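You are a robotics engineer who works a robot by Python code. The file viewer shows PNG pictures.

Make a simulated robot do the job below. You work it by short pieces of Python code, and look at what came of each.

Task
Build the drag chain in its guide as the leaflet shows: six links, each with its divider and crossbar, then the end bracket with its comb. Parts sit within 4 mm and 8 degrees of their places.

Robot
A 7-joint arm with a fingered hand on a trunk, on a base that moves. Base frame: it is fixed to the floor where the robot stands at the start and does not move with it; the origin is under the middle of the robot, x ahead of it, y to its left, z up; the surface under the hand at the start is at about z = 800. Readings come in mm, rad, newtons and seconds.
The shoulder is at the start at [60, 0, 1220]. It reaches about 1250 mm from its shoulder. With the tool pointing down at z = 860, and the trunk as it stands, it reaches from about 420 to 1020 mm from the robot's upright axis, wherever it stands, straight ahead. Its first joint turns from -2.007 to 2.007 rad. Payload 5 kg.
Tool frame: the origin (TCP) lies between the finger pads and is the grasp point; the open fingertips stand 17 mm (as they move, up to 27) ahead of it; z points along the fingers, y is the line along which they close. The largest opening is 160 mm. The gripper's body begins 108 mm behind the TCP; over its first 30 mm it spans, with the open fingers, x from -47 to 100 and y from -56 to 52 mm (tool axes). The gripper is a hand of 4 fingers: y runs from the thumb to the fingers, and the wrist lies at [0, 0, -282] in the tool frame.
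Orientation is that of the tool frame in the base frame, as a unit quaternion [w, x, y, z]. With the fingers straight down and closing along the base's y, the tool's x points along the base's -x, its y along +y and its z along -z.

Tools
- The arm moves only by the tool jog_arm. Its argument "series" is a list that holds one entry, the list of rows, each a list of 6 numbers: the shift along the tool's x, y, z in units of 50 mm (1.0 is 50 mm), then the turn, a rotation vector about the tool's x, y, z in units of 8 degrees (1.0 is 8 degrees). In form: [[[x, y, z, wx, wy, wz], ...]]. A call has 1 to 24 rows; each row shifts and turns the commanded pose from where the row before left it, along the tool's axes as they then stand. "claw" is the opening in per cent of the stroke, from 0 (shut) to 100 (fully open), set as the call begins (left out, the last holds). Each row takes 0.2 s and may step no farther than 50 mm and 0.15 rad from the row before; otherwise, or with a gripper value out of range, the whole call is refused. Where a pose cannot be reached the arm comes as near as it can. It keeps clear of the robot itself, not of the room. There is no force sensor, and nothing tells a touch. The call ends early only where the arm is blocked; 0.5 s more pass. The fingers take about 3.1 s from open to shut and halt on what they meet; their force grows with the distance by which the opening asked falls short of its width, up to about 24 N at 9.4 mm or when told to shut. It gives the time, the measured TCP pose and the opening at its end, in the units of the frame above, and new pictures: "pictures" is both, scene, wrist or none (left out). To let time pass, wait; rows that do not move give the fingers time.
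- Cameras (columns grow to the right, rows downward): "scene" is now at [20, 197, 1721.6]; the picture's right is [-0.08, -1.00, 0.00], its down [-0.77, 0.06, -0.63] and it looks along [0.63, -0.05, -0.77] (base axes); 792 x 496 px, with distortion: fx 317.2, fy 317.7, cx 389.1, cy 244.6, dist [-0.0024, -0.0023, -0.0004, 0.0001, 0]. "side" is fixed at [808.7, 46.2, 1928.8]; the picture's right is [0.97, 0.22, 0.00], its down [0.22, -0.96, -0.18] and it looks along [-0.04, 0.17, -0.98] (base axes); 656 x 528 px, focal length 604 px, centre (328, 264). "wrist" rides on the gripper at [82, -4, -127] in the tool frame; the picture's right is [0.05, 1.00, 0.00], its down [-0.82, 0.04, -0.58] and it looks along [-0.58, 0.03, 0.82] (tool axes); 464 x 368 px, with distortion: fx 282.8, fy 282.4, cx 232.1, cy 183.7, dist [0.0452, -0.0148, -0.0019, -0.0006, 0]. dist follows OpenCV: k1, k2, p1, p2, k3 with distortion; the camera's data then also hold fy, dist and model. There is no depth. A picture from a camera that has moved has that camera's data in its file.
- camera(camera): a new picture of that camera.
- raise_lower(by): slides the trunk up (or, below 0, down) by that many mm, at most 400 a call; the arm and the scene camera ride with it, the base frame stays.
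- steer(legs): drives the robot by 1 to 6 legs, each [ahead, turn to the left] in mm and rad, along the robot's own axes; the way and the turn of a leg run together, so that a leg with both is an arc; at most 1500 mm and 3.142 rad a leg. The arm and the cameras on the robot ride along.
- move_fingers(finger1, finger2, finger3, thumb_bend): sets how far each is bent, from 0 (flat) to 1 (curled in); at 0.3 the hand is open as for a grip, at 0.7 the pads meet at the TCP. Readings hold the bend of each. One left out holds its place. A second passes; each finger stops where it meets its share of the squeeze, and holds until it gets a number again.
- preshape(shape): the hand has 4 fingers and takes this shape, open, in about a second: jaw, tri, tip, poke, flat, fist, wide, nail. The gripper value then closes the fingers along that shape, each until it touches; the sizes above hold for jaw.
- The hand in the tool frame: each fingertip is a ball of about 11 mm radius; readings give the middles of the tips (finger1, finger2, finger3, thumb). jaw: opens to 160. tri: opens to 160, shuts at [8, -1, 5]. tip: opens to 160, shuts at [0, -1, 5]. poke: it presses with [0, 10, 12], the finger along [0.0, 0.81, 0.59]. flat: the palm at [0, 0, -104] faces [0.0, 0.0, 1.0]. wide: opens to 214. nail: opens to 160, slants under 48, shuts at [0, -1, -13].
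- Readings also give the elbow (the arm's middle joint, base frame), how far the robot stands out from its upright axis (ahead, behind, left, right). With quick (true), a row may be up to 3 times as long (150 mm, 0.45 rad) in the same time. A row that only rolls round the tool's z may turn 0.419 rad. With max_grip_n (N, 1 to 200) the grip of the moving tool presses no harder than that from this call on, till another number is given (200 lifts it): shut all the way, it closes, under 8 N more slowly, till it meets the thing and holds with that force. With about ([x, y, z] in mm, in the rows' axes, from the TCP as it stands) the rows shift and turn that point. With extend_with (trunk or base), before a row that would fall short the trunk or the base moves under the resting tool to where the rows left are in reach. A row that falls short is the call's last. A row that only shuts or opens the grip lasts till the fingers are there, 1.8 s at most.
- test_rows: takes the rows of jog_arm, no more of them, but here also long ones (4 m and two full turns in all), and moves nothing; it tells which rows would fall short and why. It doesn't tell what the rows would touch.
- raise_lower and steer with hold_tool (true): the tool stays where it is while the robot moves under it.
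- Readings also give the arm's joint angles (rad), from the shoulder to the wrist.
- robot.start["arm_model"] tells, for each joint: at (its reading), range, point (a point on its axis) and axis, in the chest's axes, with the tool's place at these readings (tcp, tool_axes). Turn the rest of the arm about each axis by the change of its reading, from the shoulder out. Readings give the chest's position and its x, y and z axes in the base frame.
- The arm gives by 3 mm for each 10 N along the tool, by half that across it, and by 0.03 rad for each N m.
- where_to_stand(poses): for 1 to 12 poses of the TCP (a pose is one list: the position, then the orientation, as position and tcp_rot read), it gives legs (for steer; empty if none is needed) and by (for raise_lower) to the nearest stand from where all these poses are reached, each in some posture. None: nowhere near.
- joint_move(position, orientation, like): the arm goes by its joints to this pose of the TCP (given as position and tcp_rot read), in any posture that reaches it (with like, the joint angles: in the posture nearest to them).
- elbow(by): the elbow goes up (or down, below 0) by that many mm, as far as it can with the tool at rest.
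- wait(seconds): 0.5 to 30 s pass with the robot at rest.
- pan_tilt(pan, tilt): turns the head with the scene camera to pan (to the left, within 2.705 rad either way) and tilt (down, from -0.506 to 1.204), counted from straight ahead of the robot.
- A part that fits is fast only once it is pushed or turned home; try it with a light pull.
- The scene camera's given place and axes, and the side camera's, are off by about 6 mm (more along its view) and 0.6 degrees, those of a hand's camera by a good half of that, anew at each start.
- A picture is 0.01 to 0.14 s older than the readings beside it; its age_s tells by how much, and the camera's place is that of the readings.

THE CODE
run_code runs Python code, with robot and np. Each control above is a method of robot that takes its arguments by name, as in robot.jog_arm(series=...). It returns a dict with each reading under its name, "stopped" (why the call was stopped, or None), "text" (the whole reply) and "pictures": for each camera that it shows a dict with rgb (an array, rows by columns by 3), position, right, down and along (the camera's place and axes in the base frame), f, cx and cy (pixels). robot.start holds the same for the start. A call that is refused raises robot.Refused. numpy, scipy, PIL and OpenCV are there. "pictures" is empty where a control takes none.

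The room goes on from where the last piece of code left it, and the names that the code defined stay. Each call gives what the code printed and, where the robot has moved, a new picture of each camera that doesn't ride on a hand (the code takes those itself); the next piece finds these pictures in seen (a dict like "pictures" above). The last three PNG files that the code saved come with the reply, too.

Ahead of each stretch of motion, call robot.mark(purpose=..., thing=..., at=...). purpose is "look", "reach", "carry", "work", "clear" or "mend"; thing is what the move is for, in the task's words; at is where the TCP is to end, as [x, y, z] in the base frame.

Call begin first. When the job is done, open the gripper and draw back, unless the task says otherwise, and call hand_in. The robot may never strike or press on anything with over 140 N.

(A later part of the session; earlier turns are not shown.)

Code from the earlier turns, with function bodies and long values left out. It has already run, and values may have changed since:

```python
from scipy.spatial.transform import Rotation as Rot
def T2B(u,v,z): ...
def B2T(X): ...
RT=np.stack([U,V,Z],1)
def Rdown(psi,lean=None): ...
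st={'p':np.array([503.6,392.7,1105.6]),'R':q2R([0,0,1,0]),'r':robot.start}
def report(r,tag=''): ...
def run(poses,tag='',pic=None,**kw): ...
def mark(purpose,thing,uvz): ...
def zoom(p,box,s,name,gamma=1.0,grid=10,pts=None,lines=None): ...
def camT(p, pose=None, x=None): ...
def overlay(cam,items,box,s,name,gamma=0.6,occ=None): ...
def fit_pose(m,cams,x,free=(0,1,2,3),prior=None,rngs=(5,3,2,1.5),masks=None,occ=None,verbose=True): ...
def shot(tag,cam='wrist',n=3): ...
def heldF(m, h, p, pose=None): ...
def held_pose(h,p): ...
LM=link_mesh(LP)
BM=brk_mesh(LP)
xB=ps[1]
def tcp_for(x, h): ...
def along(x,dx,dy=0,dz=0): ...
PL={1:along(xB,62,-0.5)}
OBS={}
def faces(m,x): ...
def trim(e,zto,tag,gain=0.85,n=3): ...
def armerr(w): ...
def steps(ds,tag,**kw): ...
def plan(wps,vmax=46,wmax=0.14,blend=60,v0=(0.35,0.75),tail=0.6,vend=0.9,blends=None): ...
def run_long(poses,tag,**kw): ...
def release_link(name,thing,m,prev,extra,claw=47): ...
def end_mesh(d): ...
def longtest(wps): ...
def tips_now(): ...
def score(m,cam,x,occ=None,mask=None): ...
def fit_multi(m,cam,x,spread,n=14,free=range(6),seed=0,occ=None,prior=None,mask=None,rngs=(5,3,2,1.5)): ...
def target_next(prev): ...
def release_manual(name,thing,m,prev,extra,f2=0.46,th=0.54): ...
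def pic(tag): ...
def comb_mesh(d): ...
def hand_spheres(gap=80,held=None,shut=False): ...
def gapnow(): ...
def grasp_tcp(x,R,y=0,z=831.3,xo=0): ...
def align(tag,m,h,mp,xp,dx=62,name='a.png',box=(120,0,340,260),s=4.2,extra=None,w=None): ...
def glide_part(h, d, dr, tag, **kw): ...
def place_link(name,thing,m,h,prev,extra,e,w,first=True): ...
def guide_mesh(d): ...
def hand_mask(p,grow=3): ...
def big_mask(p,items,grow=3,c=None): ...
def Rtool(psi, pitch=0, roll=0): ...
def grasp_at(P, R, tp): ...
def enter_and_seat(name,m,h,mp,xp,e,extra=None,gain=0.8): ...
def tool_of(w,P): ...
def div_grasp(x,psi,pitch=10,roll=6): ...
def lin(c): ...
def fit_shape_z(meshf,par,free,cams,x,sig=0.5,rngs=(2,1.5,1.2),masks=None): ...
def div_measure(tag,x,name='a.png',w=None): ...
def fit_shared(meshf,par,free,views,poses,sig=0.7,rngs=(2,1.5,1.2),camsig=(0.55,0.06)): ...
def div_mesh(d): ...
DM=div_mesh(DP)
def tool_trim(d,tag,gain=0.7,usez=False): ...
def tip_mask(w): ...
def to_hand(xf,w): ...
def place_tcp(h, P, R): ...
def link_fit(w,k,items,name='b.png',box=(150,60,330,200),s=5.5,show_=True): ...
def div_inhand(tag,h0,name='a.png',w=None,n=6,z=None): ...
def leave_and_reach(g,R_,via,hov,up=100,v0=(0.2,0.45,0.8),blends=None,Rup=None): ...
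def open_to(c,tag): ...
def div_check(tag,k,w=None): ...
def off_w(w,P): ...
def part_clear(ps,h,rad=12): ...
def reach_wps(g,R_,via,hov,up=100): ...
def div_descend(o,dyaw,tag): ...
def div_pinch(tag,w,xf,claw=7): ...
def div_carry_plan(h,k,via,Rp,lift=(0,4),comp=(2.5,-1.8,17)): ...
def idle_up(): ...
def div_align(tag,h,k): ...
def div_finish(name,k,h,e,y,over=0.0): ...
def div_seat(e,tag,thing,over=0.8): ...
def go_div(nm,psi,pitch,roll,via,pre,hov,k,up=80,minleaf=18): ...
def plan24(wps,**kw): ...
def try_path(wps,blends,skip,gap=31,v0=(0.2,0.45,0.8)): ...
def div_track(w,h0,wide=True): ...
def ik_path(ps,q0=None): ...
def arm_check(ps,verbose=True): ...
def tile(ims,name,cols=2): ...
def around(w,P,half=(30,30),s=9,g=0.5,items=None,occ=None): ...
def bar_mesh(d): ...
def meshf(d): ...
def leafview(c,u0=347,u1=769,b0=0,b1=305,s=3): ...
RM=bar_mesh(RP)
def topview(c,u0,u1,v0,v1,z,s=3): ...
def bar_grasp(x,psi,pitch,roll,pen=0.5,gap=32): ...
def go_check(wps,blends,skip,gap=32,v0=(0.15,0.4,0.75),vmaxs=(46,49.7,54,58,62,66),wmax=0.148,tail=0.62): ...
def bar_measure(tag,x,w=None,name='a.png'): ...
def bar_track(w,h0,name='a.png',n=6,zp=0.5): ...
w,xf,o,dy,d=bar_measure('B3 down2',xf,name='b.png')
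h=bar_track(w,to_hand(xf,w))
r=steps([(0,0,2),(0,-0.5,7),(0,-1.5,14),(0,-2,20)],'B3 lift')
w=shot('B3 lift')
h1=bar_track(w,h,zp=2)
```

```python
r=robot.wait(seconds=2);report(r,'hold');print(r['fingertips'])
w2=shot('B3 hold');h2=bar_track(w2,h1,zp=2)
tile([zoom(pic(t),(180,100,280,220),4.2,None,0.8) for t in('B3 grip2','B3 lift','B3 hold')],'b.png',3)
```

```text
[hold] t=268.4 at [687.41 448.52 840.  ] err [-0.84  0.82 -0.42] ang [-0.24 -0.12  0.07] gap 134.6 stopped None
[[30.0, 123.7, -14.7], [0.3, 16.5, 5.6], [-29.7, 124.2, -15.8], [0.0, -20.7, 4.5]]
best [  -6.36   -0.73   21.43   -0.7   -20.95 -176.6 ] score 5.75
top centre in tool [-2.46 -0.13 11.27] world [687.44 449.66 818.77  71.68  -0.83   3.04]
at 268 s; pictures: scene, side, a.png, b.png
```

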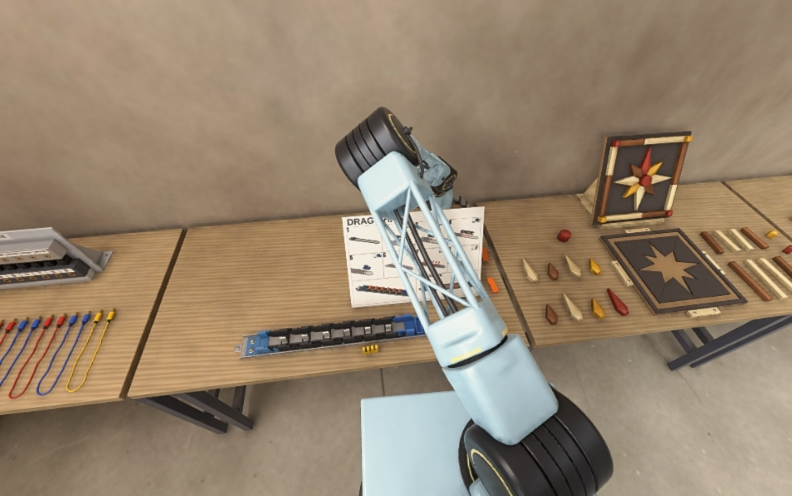

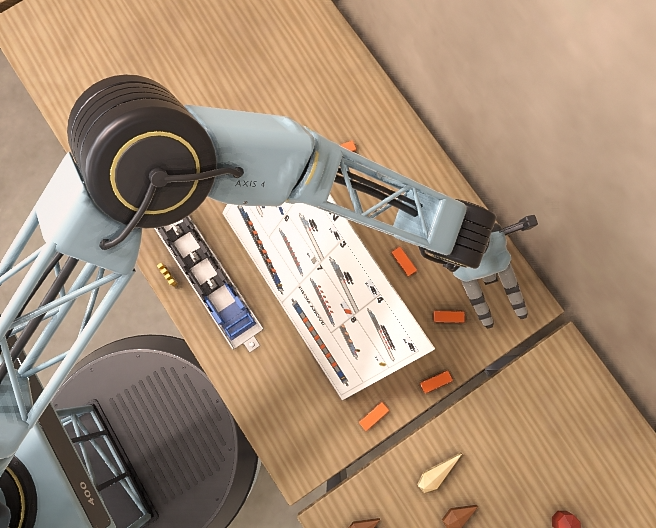

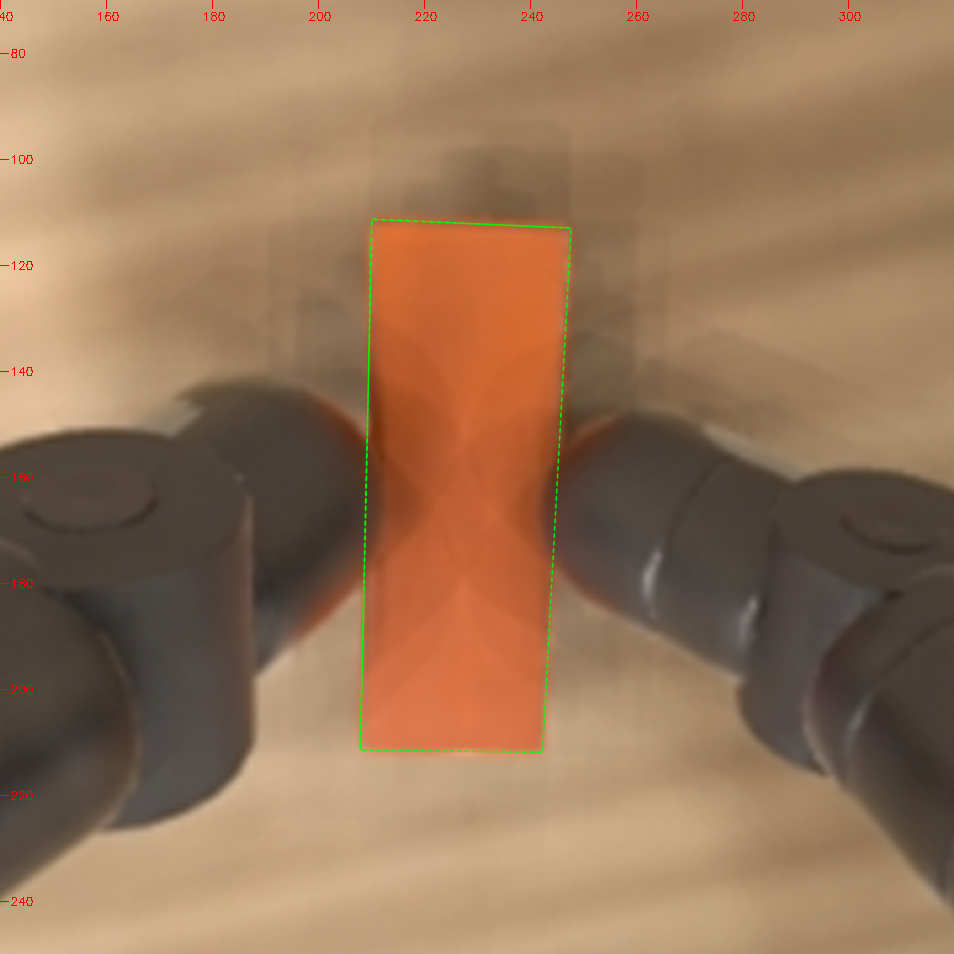

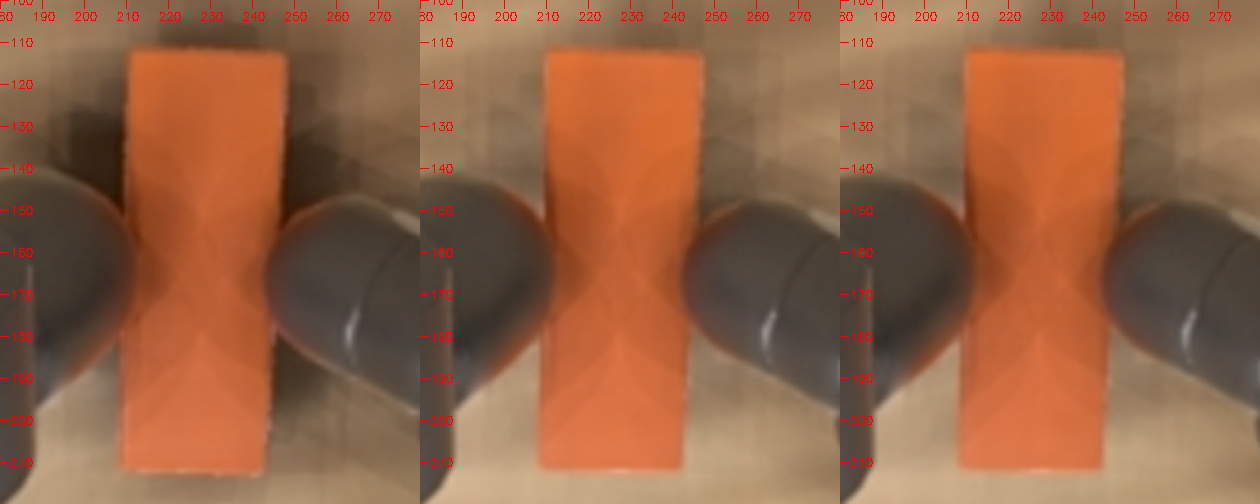

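```python
h=np.array([-5.9,-0.4,20.7,-0.7,-21.0,-178.3]);OBS.pop('B3')
def bar_target(k,yaw=90): x=along(PL[k],0,0,0);return np.array([x[0],x[1],832.2,yaw,0,0])
def bar_place_pose(h,k,psi):
    # tool pose that sets the bar level and square on link k, with tool x near psi
    best=None
    for yaw in(90,-90):
        t,R=tcp_for(bar_target(k,yaw),h);d=np.abs(Rot.from_matrix(Rdown(psi).T@R).as_rotvec()[2])
        if best is None or d<best[0]: best=(d,t,R)
    return best[1],best[2]
tp_,Rp=bar_place_pose(h,1,90);print(tp_,(RT.T@Rp).round(2));hov=tp_+[0.5,-1.0,16];c0=B2T(st['p'])
wps=[((c0[0]-4,c0[1]-8,930),st['R']),((650,400,1125),Rtool(73,21,0)),((330,130,1115),Rtool(85,21,0)),((hov[0]+12,hov[1]+8,935),Rp),(tuple(hov),Rp)]
ps,kw,cl,fa,ok=go_check(wps,[40,110,130,45],('chain',),gap=16,v0=(0.2,0.45,0.8));print(part_clear(ps,h,30))
print(B2T(T2B(*tp_)+np.array(st['r']['fingertips'])@Rp.T))
```

```text
[143.44  -5.62 853.64] [[ 0.    1.    0.03]
 [ 0.93 -0.01  0.36]
 [ 0.36  0.03 -0.93]]
23 vmax 58 {'leaflet': (37.2, 11, [0.0, -20.0, 4.0]), 'wall': (23.2, 0, [84.0, -4.0, -135.0]), 'table': (23.7, 0, [0.0, -20.0, 4.0])}
forearm (52.2, 0) end q [-1.74  0.97 -0.82  2.12  1.19  0.32  1.61] margin [0.15 0.93 1.3  0.35 1.59 1.27 1.36] min|j6| 0.32 max step [0.14 0.07 0.08 0.09 0.07 0.06 0.06] elbow [ 171. -410. 1481.]
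every row is in reach
2.511085387140028
[[266.73  15.71 881.24]
 [160.09  -3.52 848.94]
 [267.1  -40.42 860.88]
 [122.87  -3.77 848.92]]
at 268 s; pictures: scene, side
```

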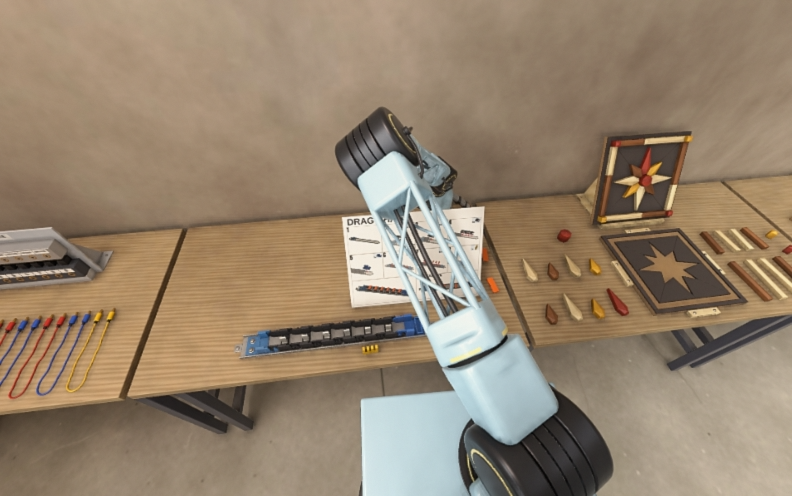

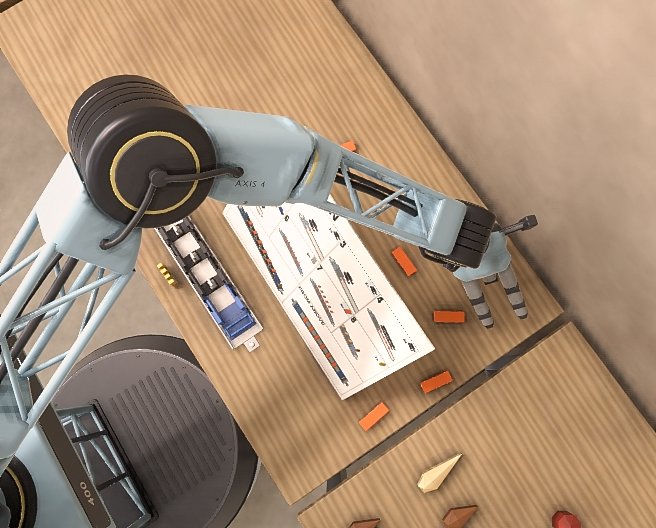

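```python
wps=[((c0[0]-4,c0[1]-8,930),st['R']),((650,400,1135),Rtool(73,21,0)),((330,130,1125),Rtool(85,21,0)),((hov[0]+12,hov[1]+8,935),Rp),(tuple(hov),Rp)]
ps,kw,cl,fa,ok=go_check(wps,[40,110,130,45],('chain',),gap=16,v0=(0.2,0.45,0.8));assert ok and len(ps)<=24
mark('carry','crossbar of link 1',tp_)
r=run(ps,'B3 carry',**kw);print(r['joint angles'],r['bend'],r['fingertips'])
def bar_align(tag,h,k,w=None):
    w=w or shot(tag);h=bar_track(w,h,n=4,zp=0.4);items=[heldF(RM,h,w)]+[faces(RM,PB[j]) for j in PB]+[faces(DM,along(PL[k],0,0,4.6))]
    y=link_fit(w,k,items,box=(130,60,330,260),s=5);tg=along(y,0,0,36.2-6.7);xl=held_pose(h,w)
    e=np.r_[xl[:3]-tg[:3],(xl[3]-y[3])%180-90,xl[4:]];print('bar - place',e,'arm',armerr(w));return w,h,y,e
PB={}
w,h,y,e=bar_align('B3 above',h,1)
```

```text
24 vmax 58 {'leaflet': (47.3, 11, [0.0, -20.0, 4.0]), 'wall': (23.2, 0, [84.0, -4.0, -135.0]), 'table': (23.7, 0, [0.0, -20.0, 4.0])}
forearm (51.9, 0) end q [-1.75  0.97 -0.82  2.12  1.19  0.32  1.61] margin [0.15 0.93 1.27 0.36 1.59 1.25 1.36] min|j6| 0.32 max step [0.14 0.07 0.08 0.09 0.07 0.06 0.06] elbow [ 171. -410. 1481.]
every row is in reach
[B3 carry] t=273.6 at [141.75  -5.41 870.1 ] err [-2.19  1.2   0.46] ang [ 0.03 -0.01 -0.05] gap 134.6 stopped None
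[-1.618, 0.871, -0.656, 2.114, 0.799, 0.195, 1.948] [0.02, 0.67, 0.02, 0.66] [[30.0, 123.7, -14.7], [0.3, 16.5, 5.6], [-29.7, 124.2, -15.8], [0.0, -20.7, 4.5]]
best [  -5.78   -0.86   20.93   -1.07  -20.11 -177.83] score 6.95
top centre in tool [-2.02 -0.52 10.7 ] world [142.11  -3.78 848.29  90.26  -0.92   0.41]
link 1 [143.33  -4.14 803.1   -0.03   0.     0.  ] with z [143.38  -4.13 802.98   0.04   0.     0.  ] score 7.60
bar - place [-1.27  0.35 15.81  0.22 -0.92  0.41] arm [-1.51  0.7   0.27]
at 274 s; pictures: scene, side, a.png, b.png
```

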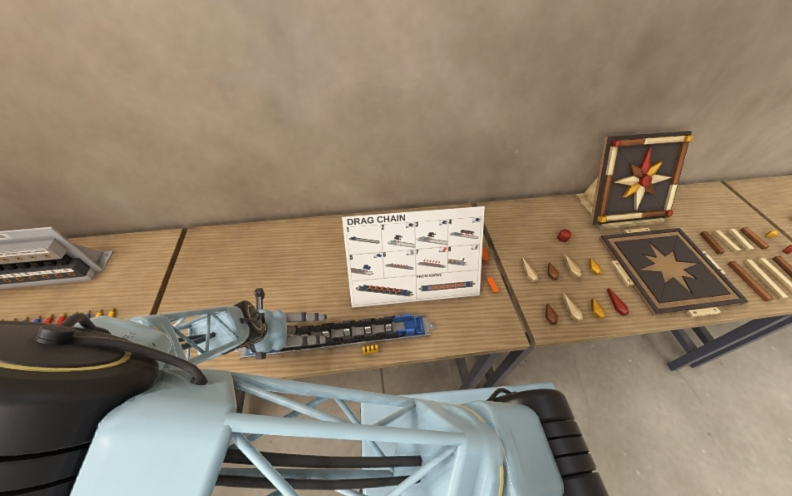

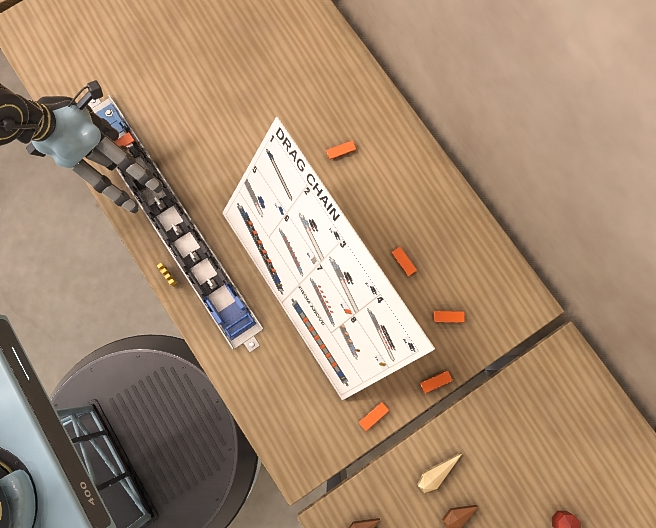

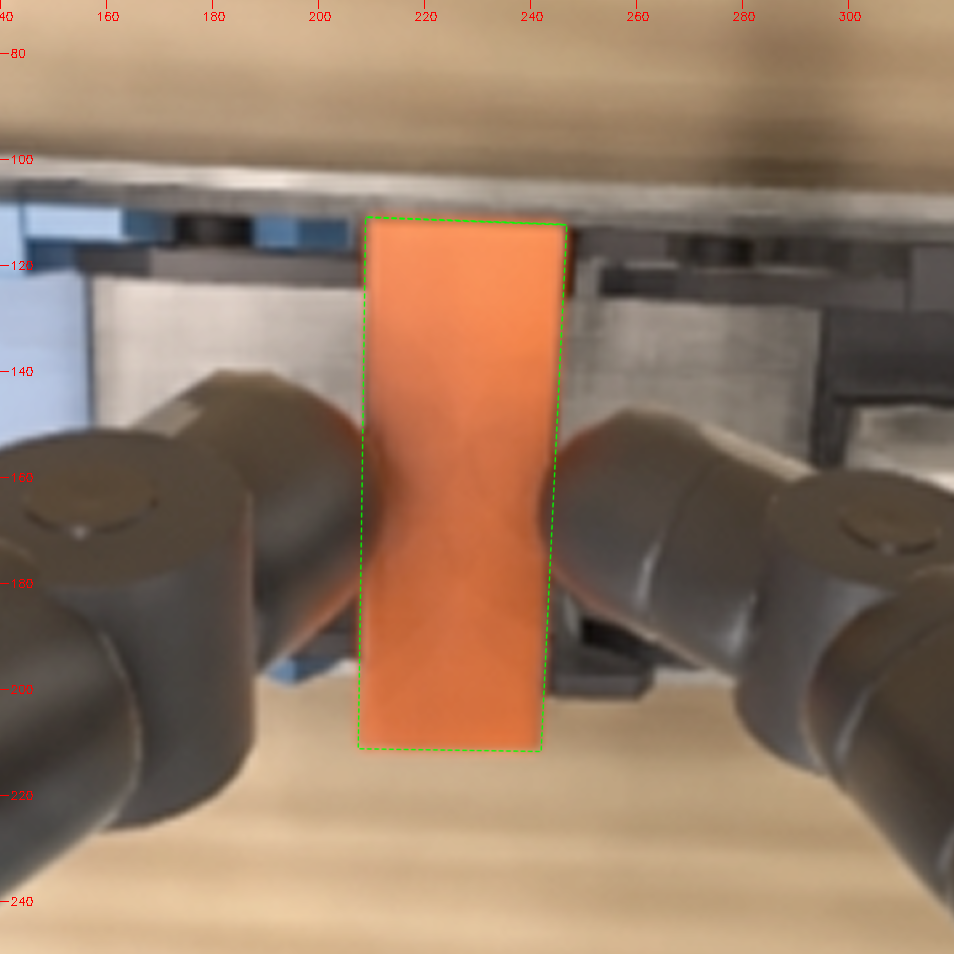

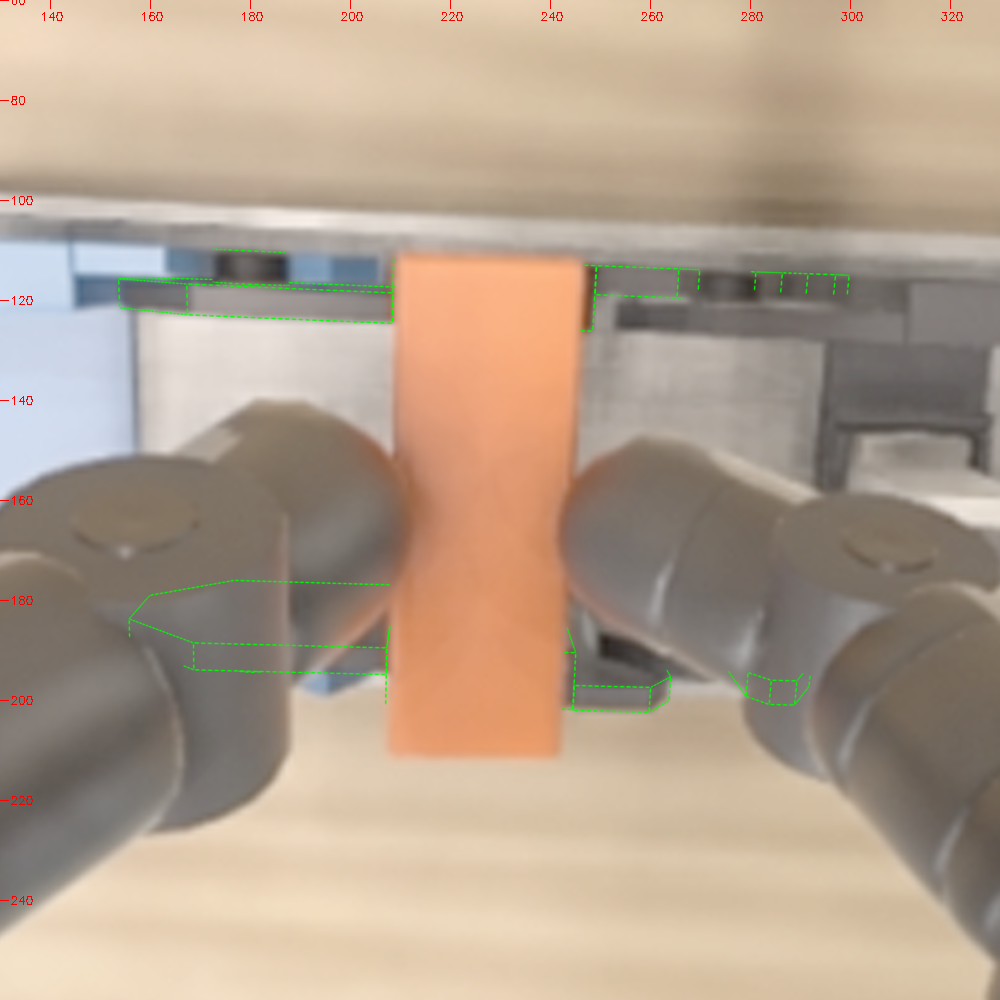

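```python
def bar_seat(e,tag,thing,over=2.5,gu=0.8):
    mark('work',thing,B2T(st['p'])-e[:3]);H=e[2];ds=[]
    for zr,f in((H-3,0.5),(H-6.5,0.9),(7,1),(4.5,1),(2,1),(0,1),(-over*0.7,1),(-over,1)):
        ds.append((-e[0]*f*gu,-e[1]*f,zr-H))
    return steps(ds,tag)
PL[1][:2]=y[:2]
r=bar_seat(e,'B3 seat','crossbar of link 1',over=3.5);print(r['fingertips'])
w,h2,y,e2=bar_align('B3 seat',h,1);hs=bar_track(w,h2,n=2,zp=3,name='c.png')
```

```text
[B3 seat] t=275.4 at [142.51  -5.93 851.  ] err [-2.45  1.03  0.66] ang [ 0.18  0.05 -0.04] gap 134.2 stopped None
[[30.0, 123.7, -14.7], [0.0, 17.4, 7.1], [-29.7, 124.2, -15.8], [0.0, -20.7, 4.5]]
best [  -5.74   -0.3    20.72   -1.02  -19.86 -176.92] score 7.23
top centre in tool [-2.03  0.22 10.48] world [143.39  -4.25 830.81  90.25  -1.29   1.34]
link 1 [143.52  -4.14 803.1   -0.03   0.     0.  ] with z [143.66  -4.15 802.42   0.17   0.     0.  ] score 6.75
bar - place [-0.27 -0.1  -1.11  0.09 -1.29  1.34] arm [-1.8   0.57  1.86]
best [  -5.57   -0.54   20.49   -0.81  -19.57 -176.05] score 7.33
top centre in tool [-1.92  0.16 10.24] world [143.15  -4.18 831.08  90.07  -1.59   2.28]
at 275 s; pictures: scene, side, a.png, b.png, c.png
```

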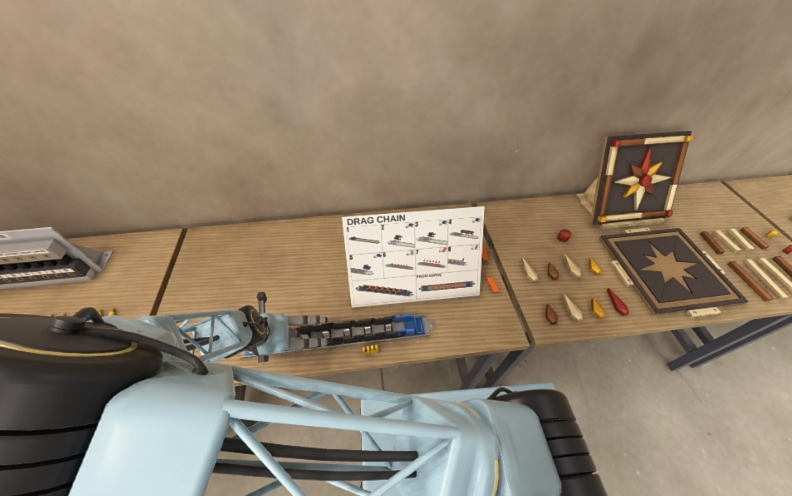

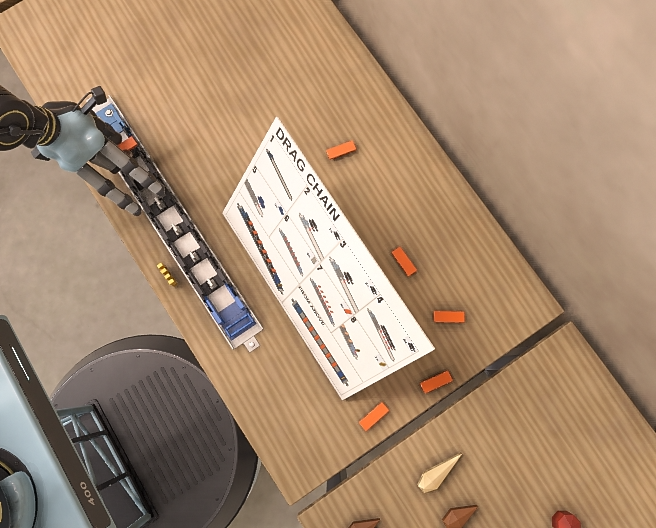

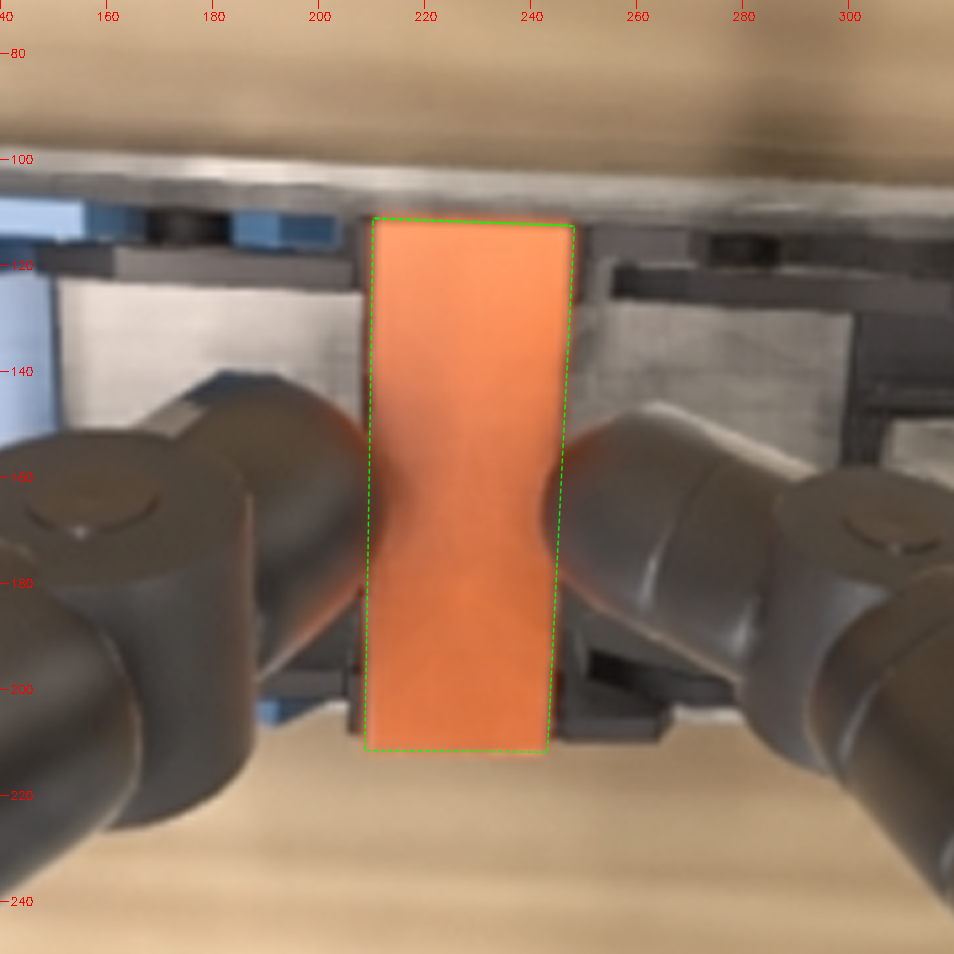

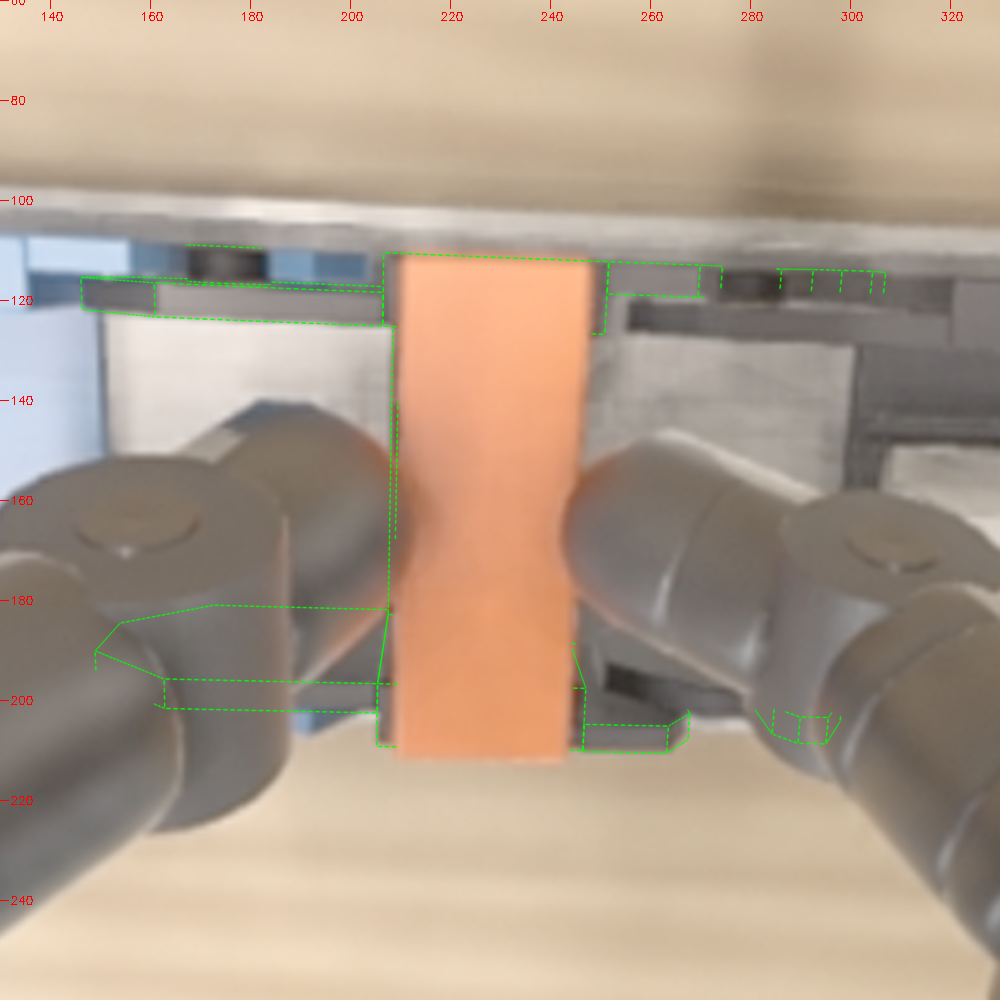

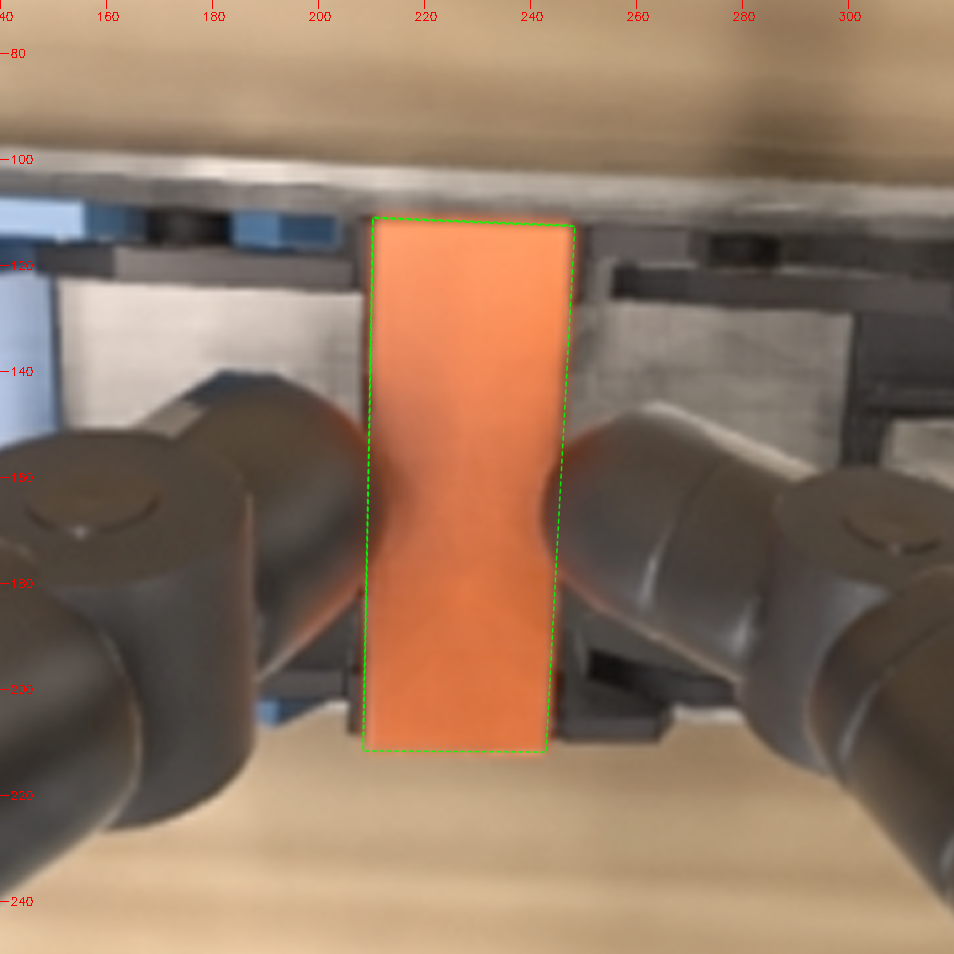

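```python
r=steps([(0,0,-1.5),(0,0,-3),(0,0,-3.5),(0,0,-3.5)],'B3 press');print(r['fingertips'])
w=shot('B3 press');hp=bar_track(w,hs,n=2,zp=3,name='c.png');zp_=held_pose(hp,w)[2]
r=steps([(0,0,2.5),(0,0,5),(0,0,7),(0,0,7.5)],'B3 pull');print(r['fingertips'])
w=shot('B3 pull');hq=bar_track(w,hp,n=2,zp=3,name='a.png');y=link_fit(w,1,[heldF(RM,hq,w)],show_=False)
tile([zoom(pic(t),(180,100,280,220),4.2,None,0.7) for t in('B3 seat','B3 press','B3 pull')],'b.png',3)
```

```text
[B3 press] t=276.3 at [142.64  -6.36 847.6 ] err [-2.32  0.6   0.76] ang [ 0.18  0.05 -0.04] gap 135.1 stopped None
[[30.0, 123.7, -14.7], [0.2, 18.3, 8.1], [-29.7, 124.2, -15.8], [0.0, -20.7, 4.5]]
best [  -3.53    0.21   15.7    -0.95  -20.92 -176.62] score 7.98
top centre in tool [0.36 0.78 5.54] world [143.92  -3.85 832.14  90.11  -0.26   1.64]
[B3 pull] t=277.8 at [142.68  -5.09 854.3 ] err [-2.28  1.88 -0.04] ang [ 0.03 -0.01 -0.05] gap 133.3 stopped None
[[30.0, 123.7, -14.7], [0.7, 18.6, 7.3], [-29.7, 124.2, -15.8], [-0.3, -19.8, 3.8]]
best [  -4.3     0.58   17.2    -1.15  -20.62 -176.62] score 7.65
top centre in tool [-0.45  1.15  7.01] world [144.07  -3.3  836.5   90.32  -0.4    1.55]
link 1 [142.41  -3.74 803.1   -0.03   0.     0.  ] with z [142.33  -3.8  804.24  -0.23   0.     0.  ] score 6.30
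at 278 s; pictures: scene, side, c.png, a.png, b.png
```

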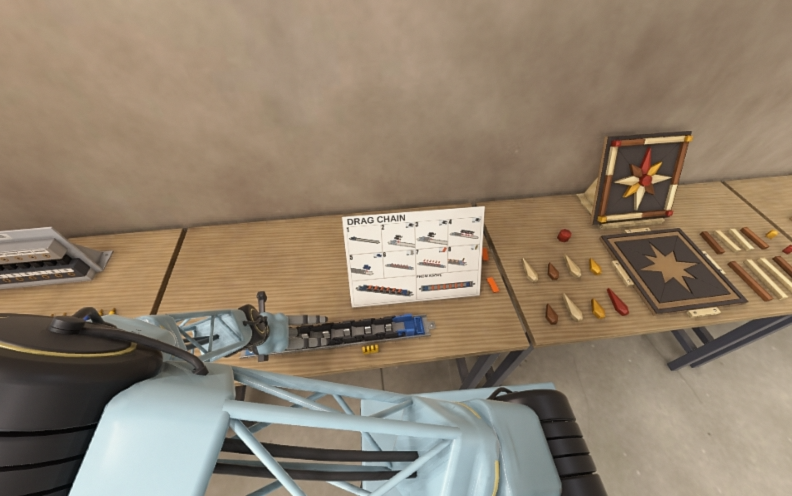

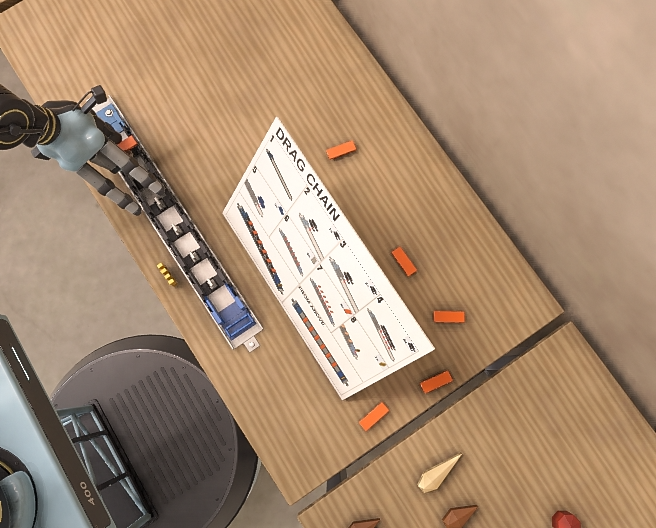

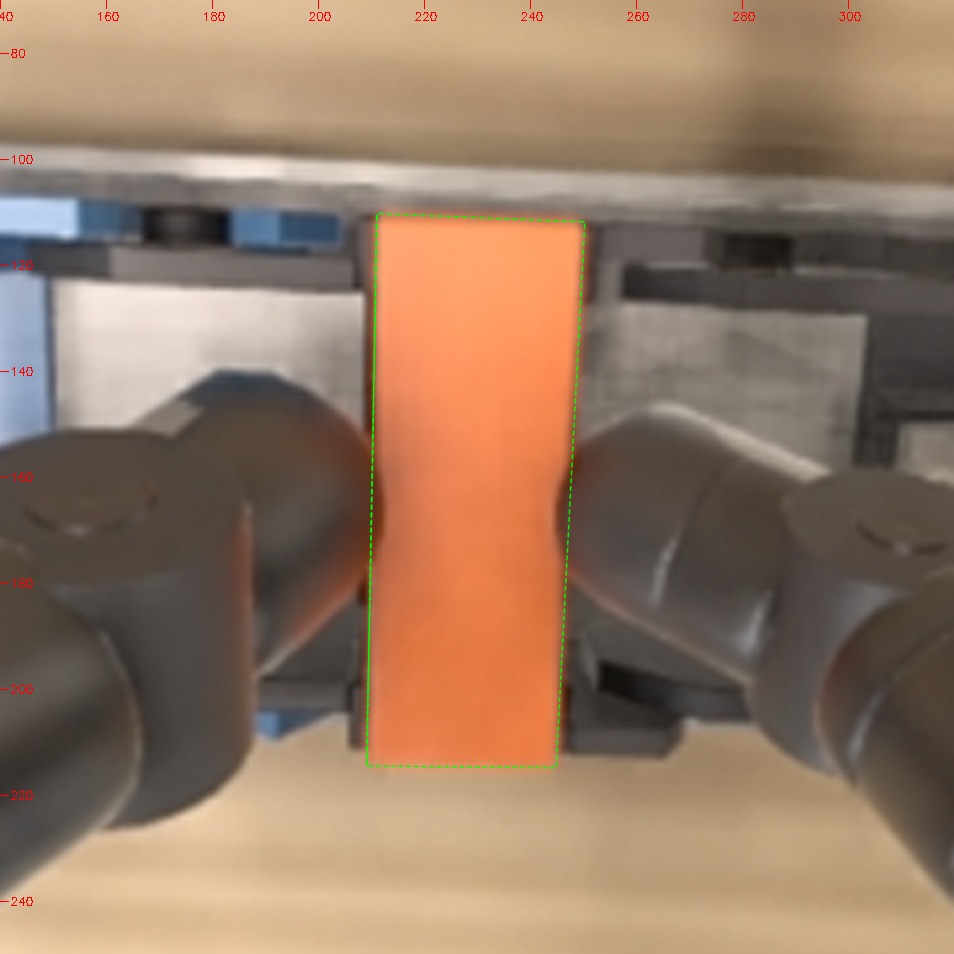

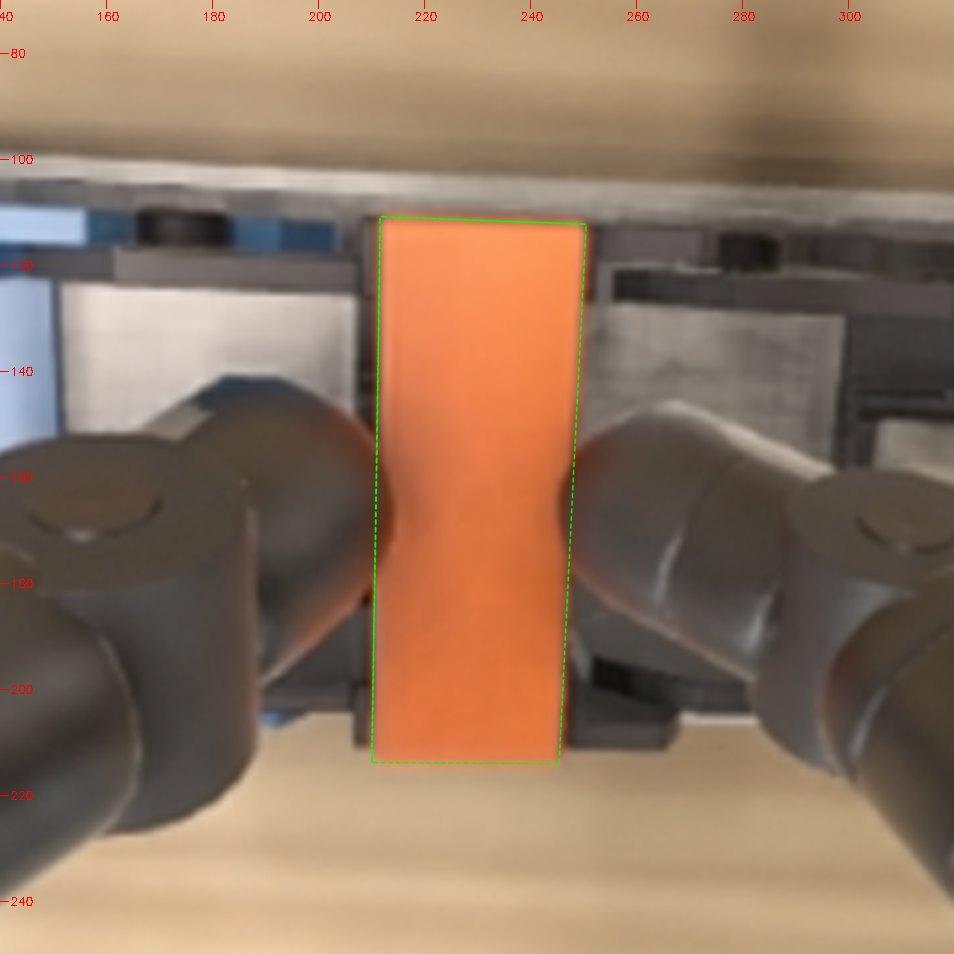

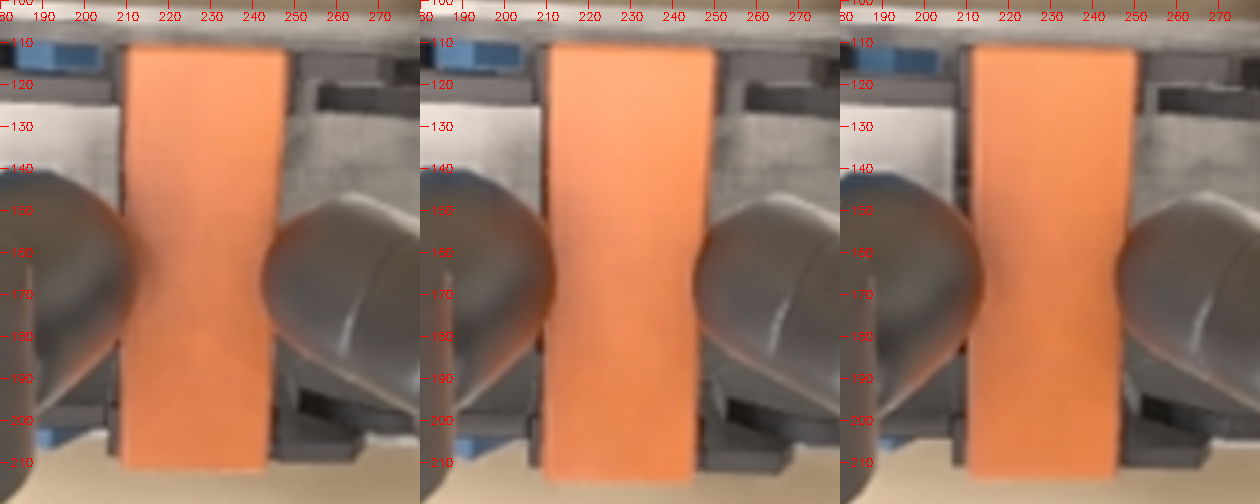

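```python
for tg,hh in(('B3 seat',hs),('B3 press',hp),('B3 pull',hq)):
    wq=pic(tg);c=camT(wq);mk=big_mask(wq,[heldF(RM,hh,wq)],1,c);occ=np.vstack([faces(LM,PL[2]),faces(BM,xB)]);best=[]
    for dz,pt in((0,0),(2.5,0),(5,0),(2.5,4.5),(5,9),(2.5,-4.5),(5,-9)):
        x0=PL[1].copy();x0[2]=802.5+dz;x0[4]=pt
        x=fit_pose(LM,[c],x0,free=(0,1,2,3,4),prior=[2,2,3,0.5,3,1],masks=[mk],occ=occ,rngs=(3,2,1.5,1.2),verbose=False);best.append((score(LM,c,x,occ,mk),x))
    best.sort(key=lambda a:-a[0]);print(tg,[(round(s,2),x.round(1).tolist()) for s,x in best[:3]])
s2=shot('side pull','side',n=5);sn2=shot('scene pull','scene',n=5)
tile([zoom(pic(t),(120,90,340,140),5.5,None,0.55) for t in('B3 seat','B3 press','B3 pull')],'b.png',1)
tile([zoom(pic(t),(170,180,290,225),9,None,0.55) for t in('B3 seat','B3 press','B3 pull')],'a.png',1)
```

```text
B3 seat [(6.76, [143.9, -4.1, 802.4, 0.2, -0.5, 0.0]), (6.75, [144.0, -4.1, 802.5, 0.2, -0.6, 0.0]), (6.73, [144.6, -4.2, 801.9, 0.3, -4.6, 0.0])]
B3 press [(6.63, [144.1, -3.8, 803.1, 0.1, 0.2, 0.0]), (6.6, [144.0, -3.8, 804.3, 0.1, 4.0, 0.0]), (6.58, [144.1, -3.8, 803.0, 0.0, 0.4, 0.0])]
B3 pull [(6.42, [142.8, -3.5, 805.7, 0.2, -1.4, 0.0]), (6.42, [142.6, -3.7, 805.7, -0.2, 3.0, 0.0]), (6.39, [142.7, -3.6, 806.3, -0.0, 2.2, 0.0])]
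at 278 s; pictures: b.png, a.png
```

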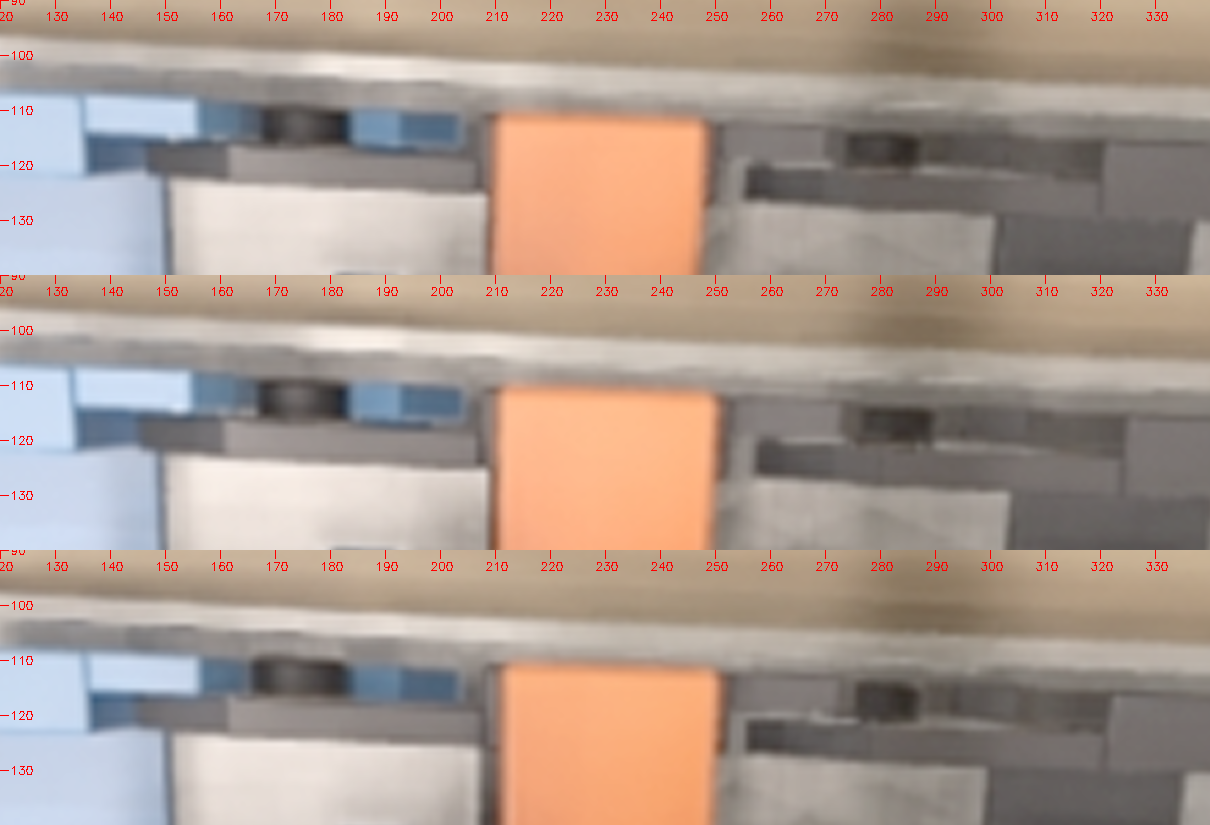

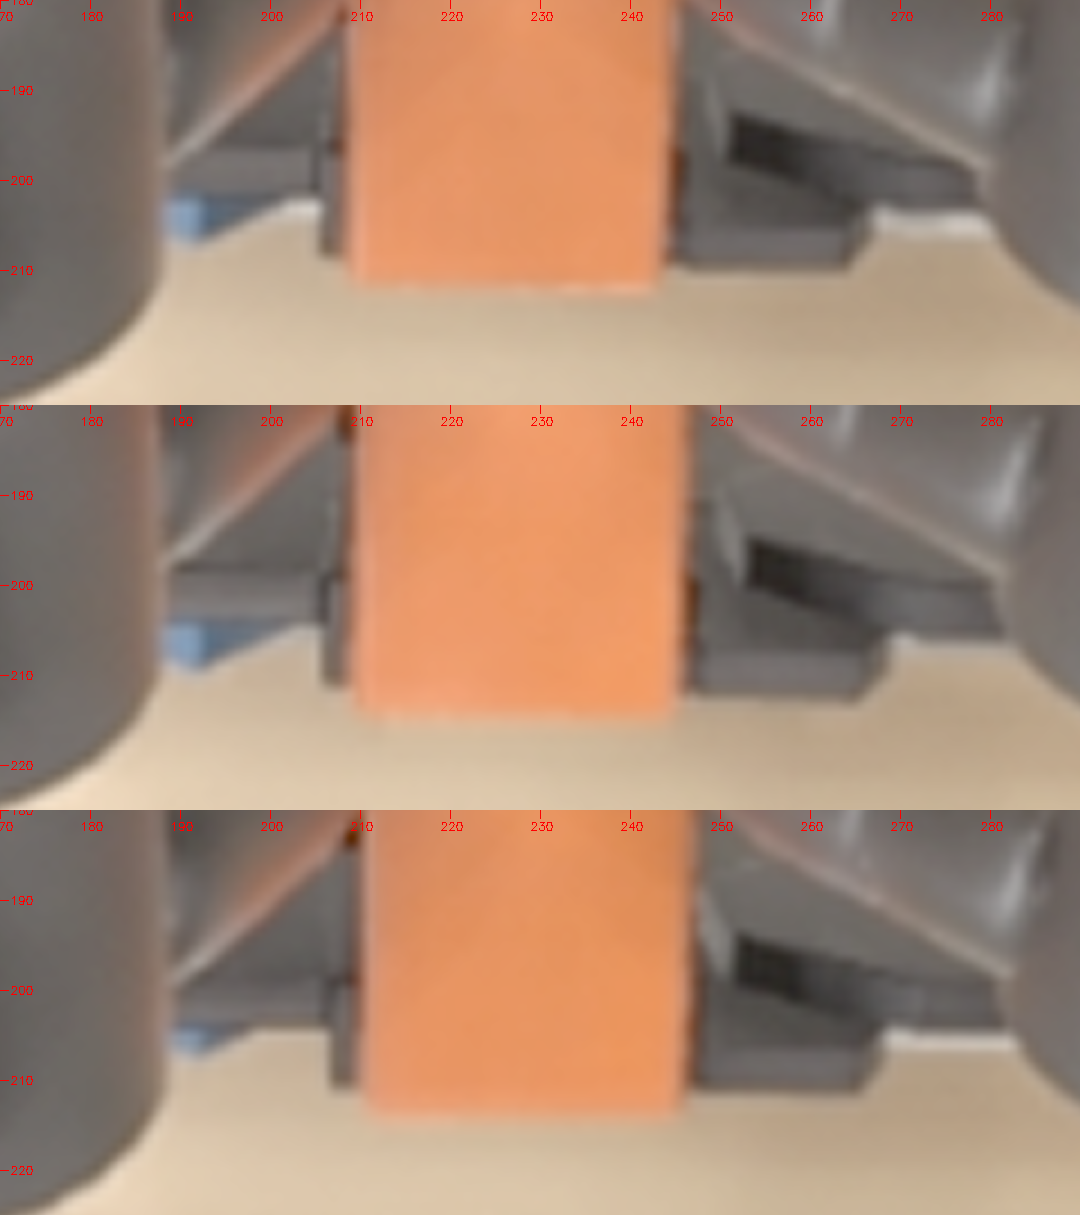

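```python
r=steps([(0,-0.3,-2),(0,-0.5,-4),(0,-0.5,-5.6),(0,-0.5,-6.2)],'B3 back');print(r['fingertips'])
mark('clear','crossbar of link 1',B2T(st['p']))
r=open_to(22,'B3 open');print(r['fingertips'])
def bar_check(tag,k,w=None):
    w=w or shot(tag);c=camT(w);x0=bar_target(k);mk=hand_mask(w,0)&tip_mask(w)|tip_mask(w)
    xb=fit_multi(RM,c,x0,[1,0.7,0,1,0,0],free=(0,1,2,3),n=4,prior=[3,3,0.6,5,2,2],mask=mk,rngs=(4,2.5,1.5,1.2))
    y=link_fit(w,k,[faces(RM,xb)]+[faces(RM,PB[j]) for j in PB if j!=k]+[faces(DM,along(PL[k],0,0,4.6))],show_=False)
    print('bar - place',np.r_[xb[:3]-along(y,0,0,29.5)[:3],(xb[3]-y[3])%180-90]);PB[k]=xb;PL[k][:2]=y[:2]
    overlay(c,[(RM,xb,(0,255,0))],(120,70,340,250),4.4,'a.png',0.6);return w
w=bar_check('B3 open',1)
tile([zoom(pic(t),(120,90,340,140),5.5,None,0.55) for t in('B3 press','B3 open')],'b.png',1)
```

```text
[B3 back] t=279.0 at [144.71  -5.79 850.1 ] err [-0.25  1.68  1.96] ang [ 0.18  0.05 -0.04] gap 135.5 stopped None
[[30.0, 123.7, -14.7], [-0.4, 18.0, 6.9], [-29.7, 124.2, -15.8], [-0.2, -22.0, 3.6]]
[B3 open] t=280.4 at [144.2   -6.27 847.1 ] err [-0.76  1.2  -1.04] ang [ 0.03 -0.01 -0.05] gap 33.5 stopped None
[[30.0, 123.7, -14.7], [-0.8, 29.3, 6.6], [-29.7, 124.2, -15.8], [0.4, -31.4, 5.4]]
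best [144.47  -4.57 831.97  90.1    0.     0.  ] score 7.95
link 1 [144.47  -4.53 803.1   -0.03   0.     0.  ] with z [144.44  -4.55 803.01   0.06   0.     0.  ] score 6.03
bar - place [ 0.03 -0.03 -0.53  0.04]
at 280 s; pictures: scene, side, a.png, b.png
```

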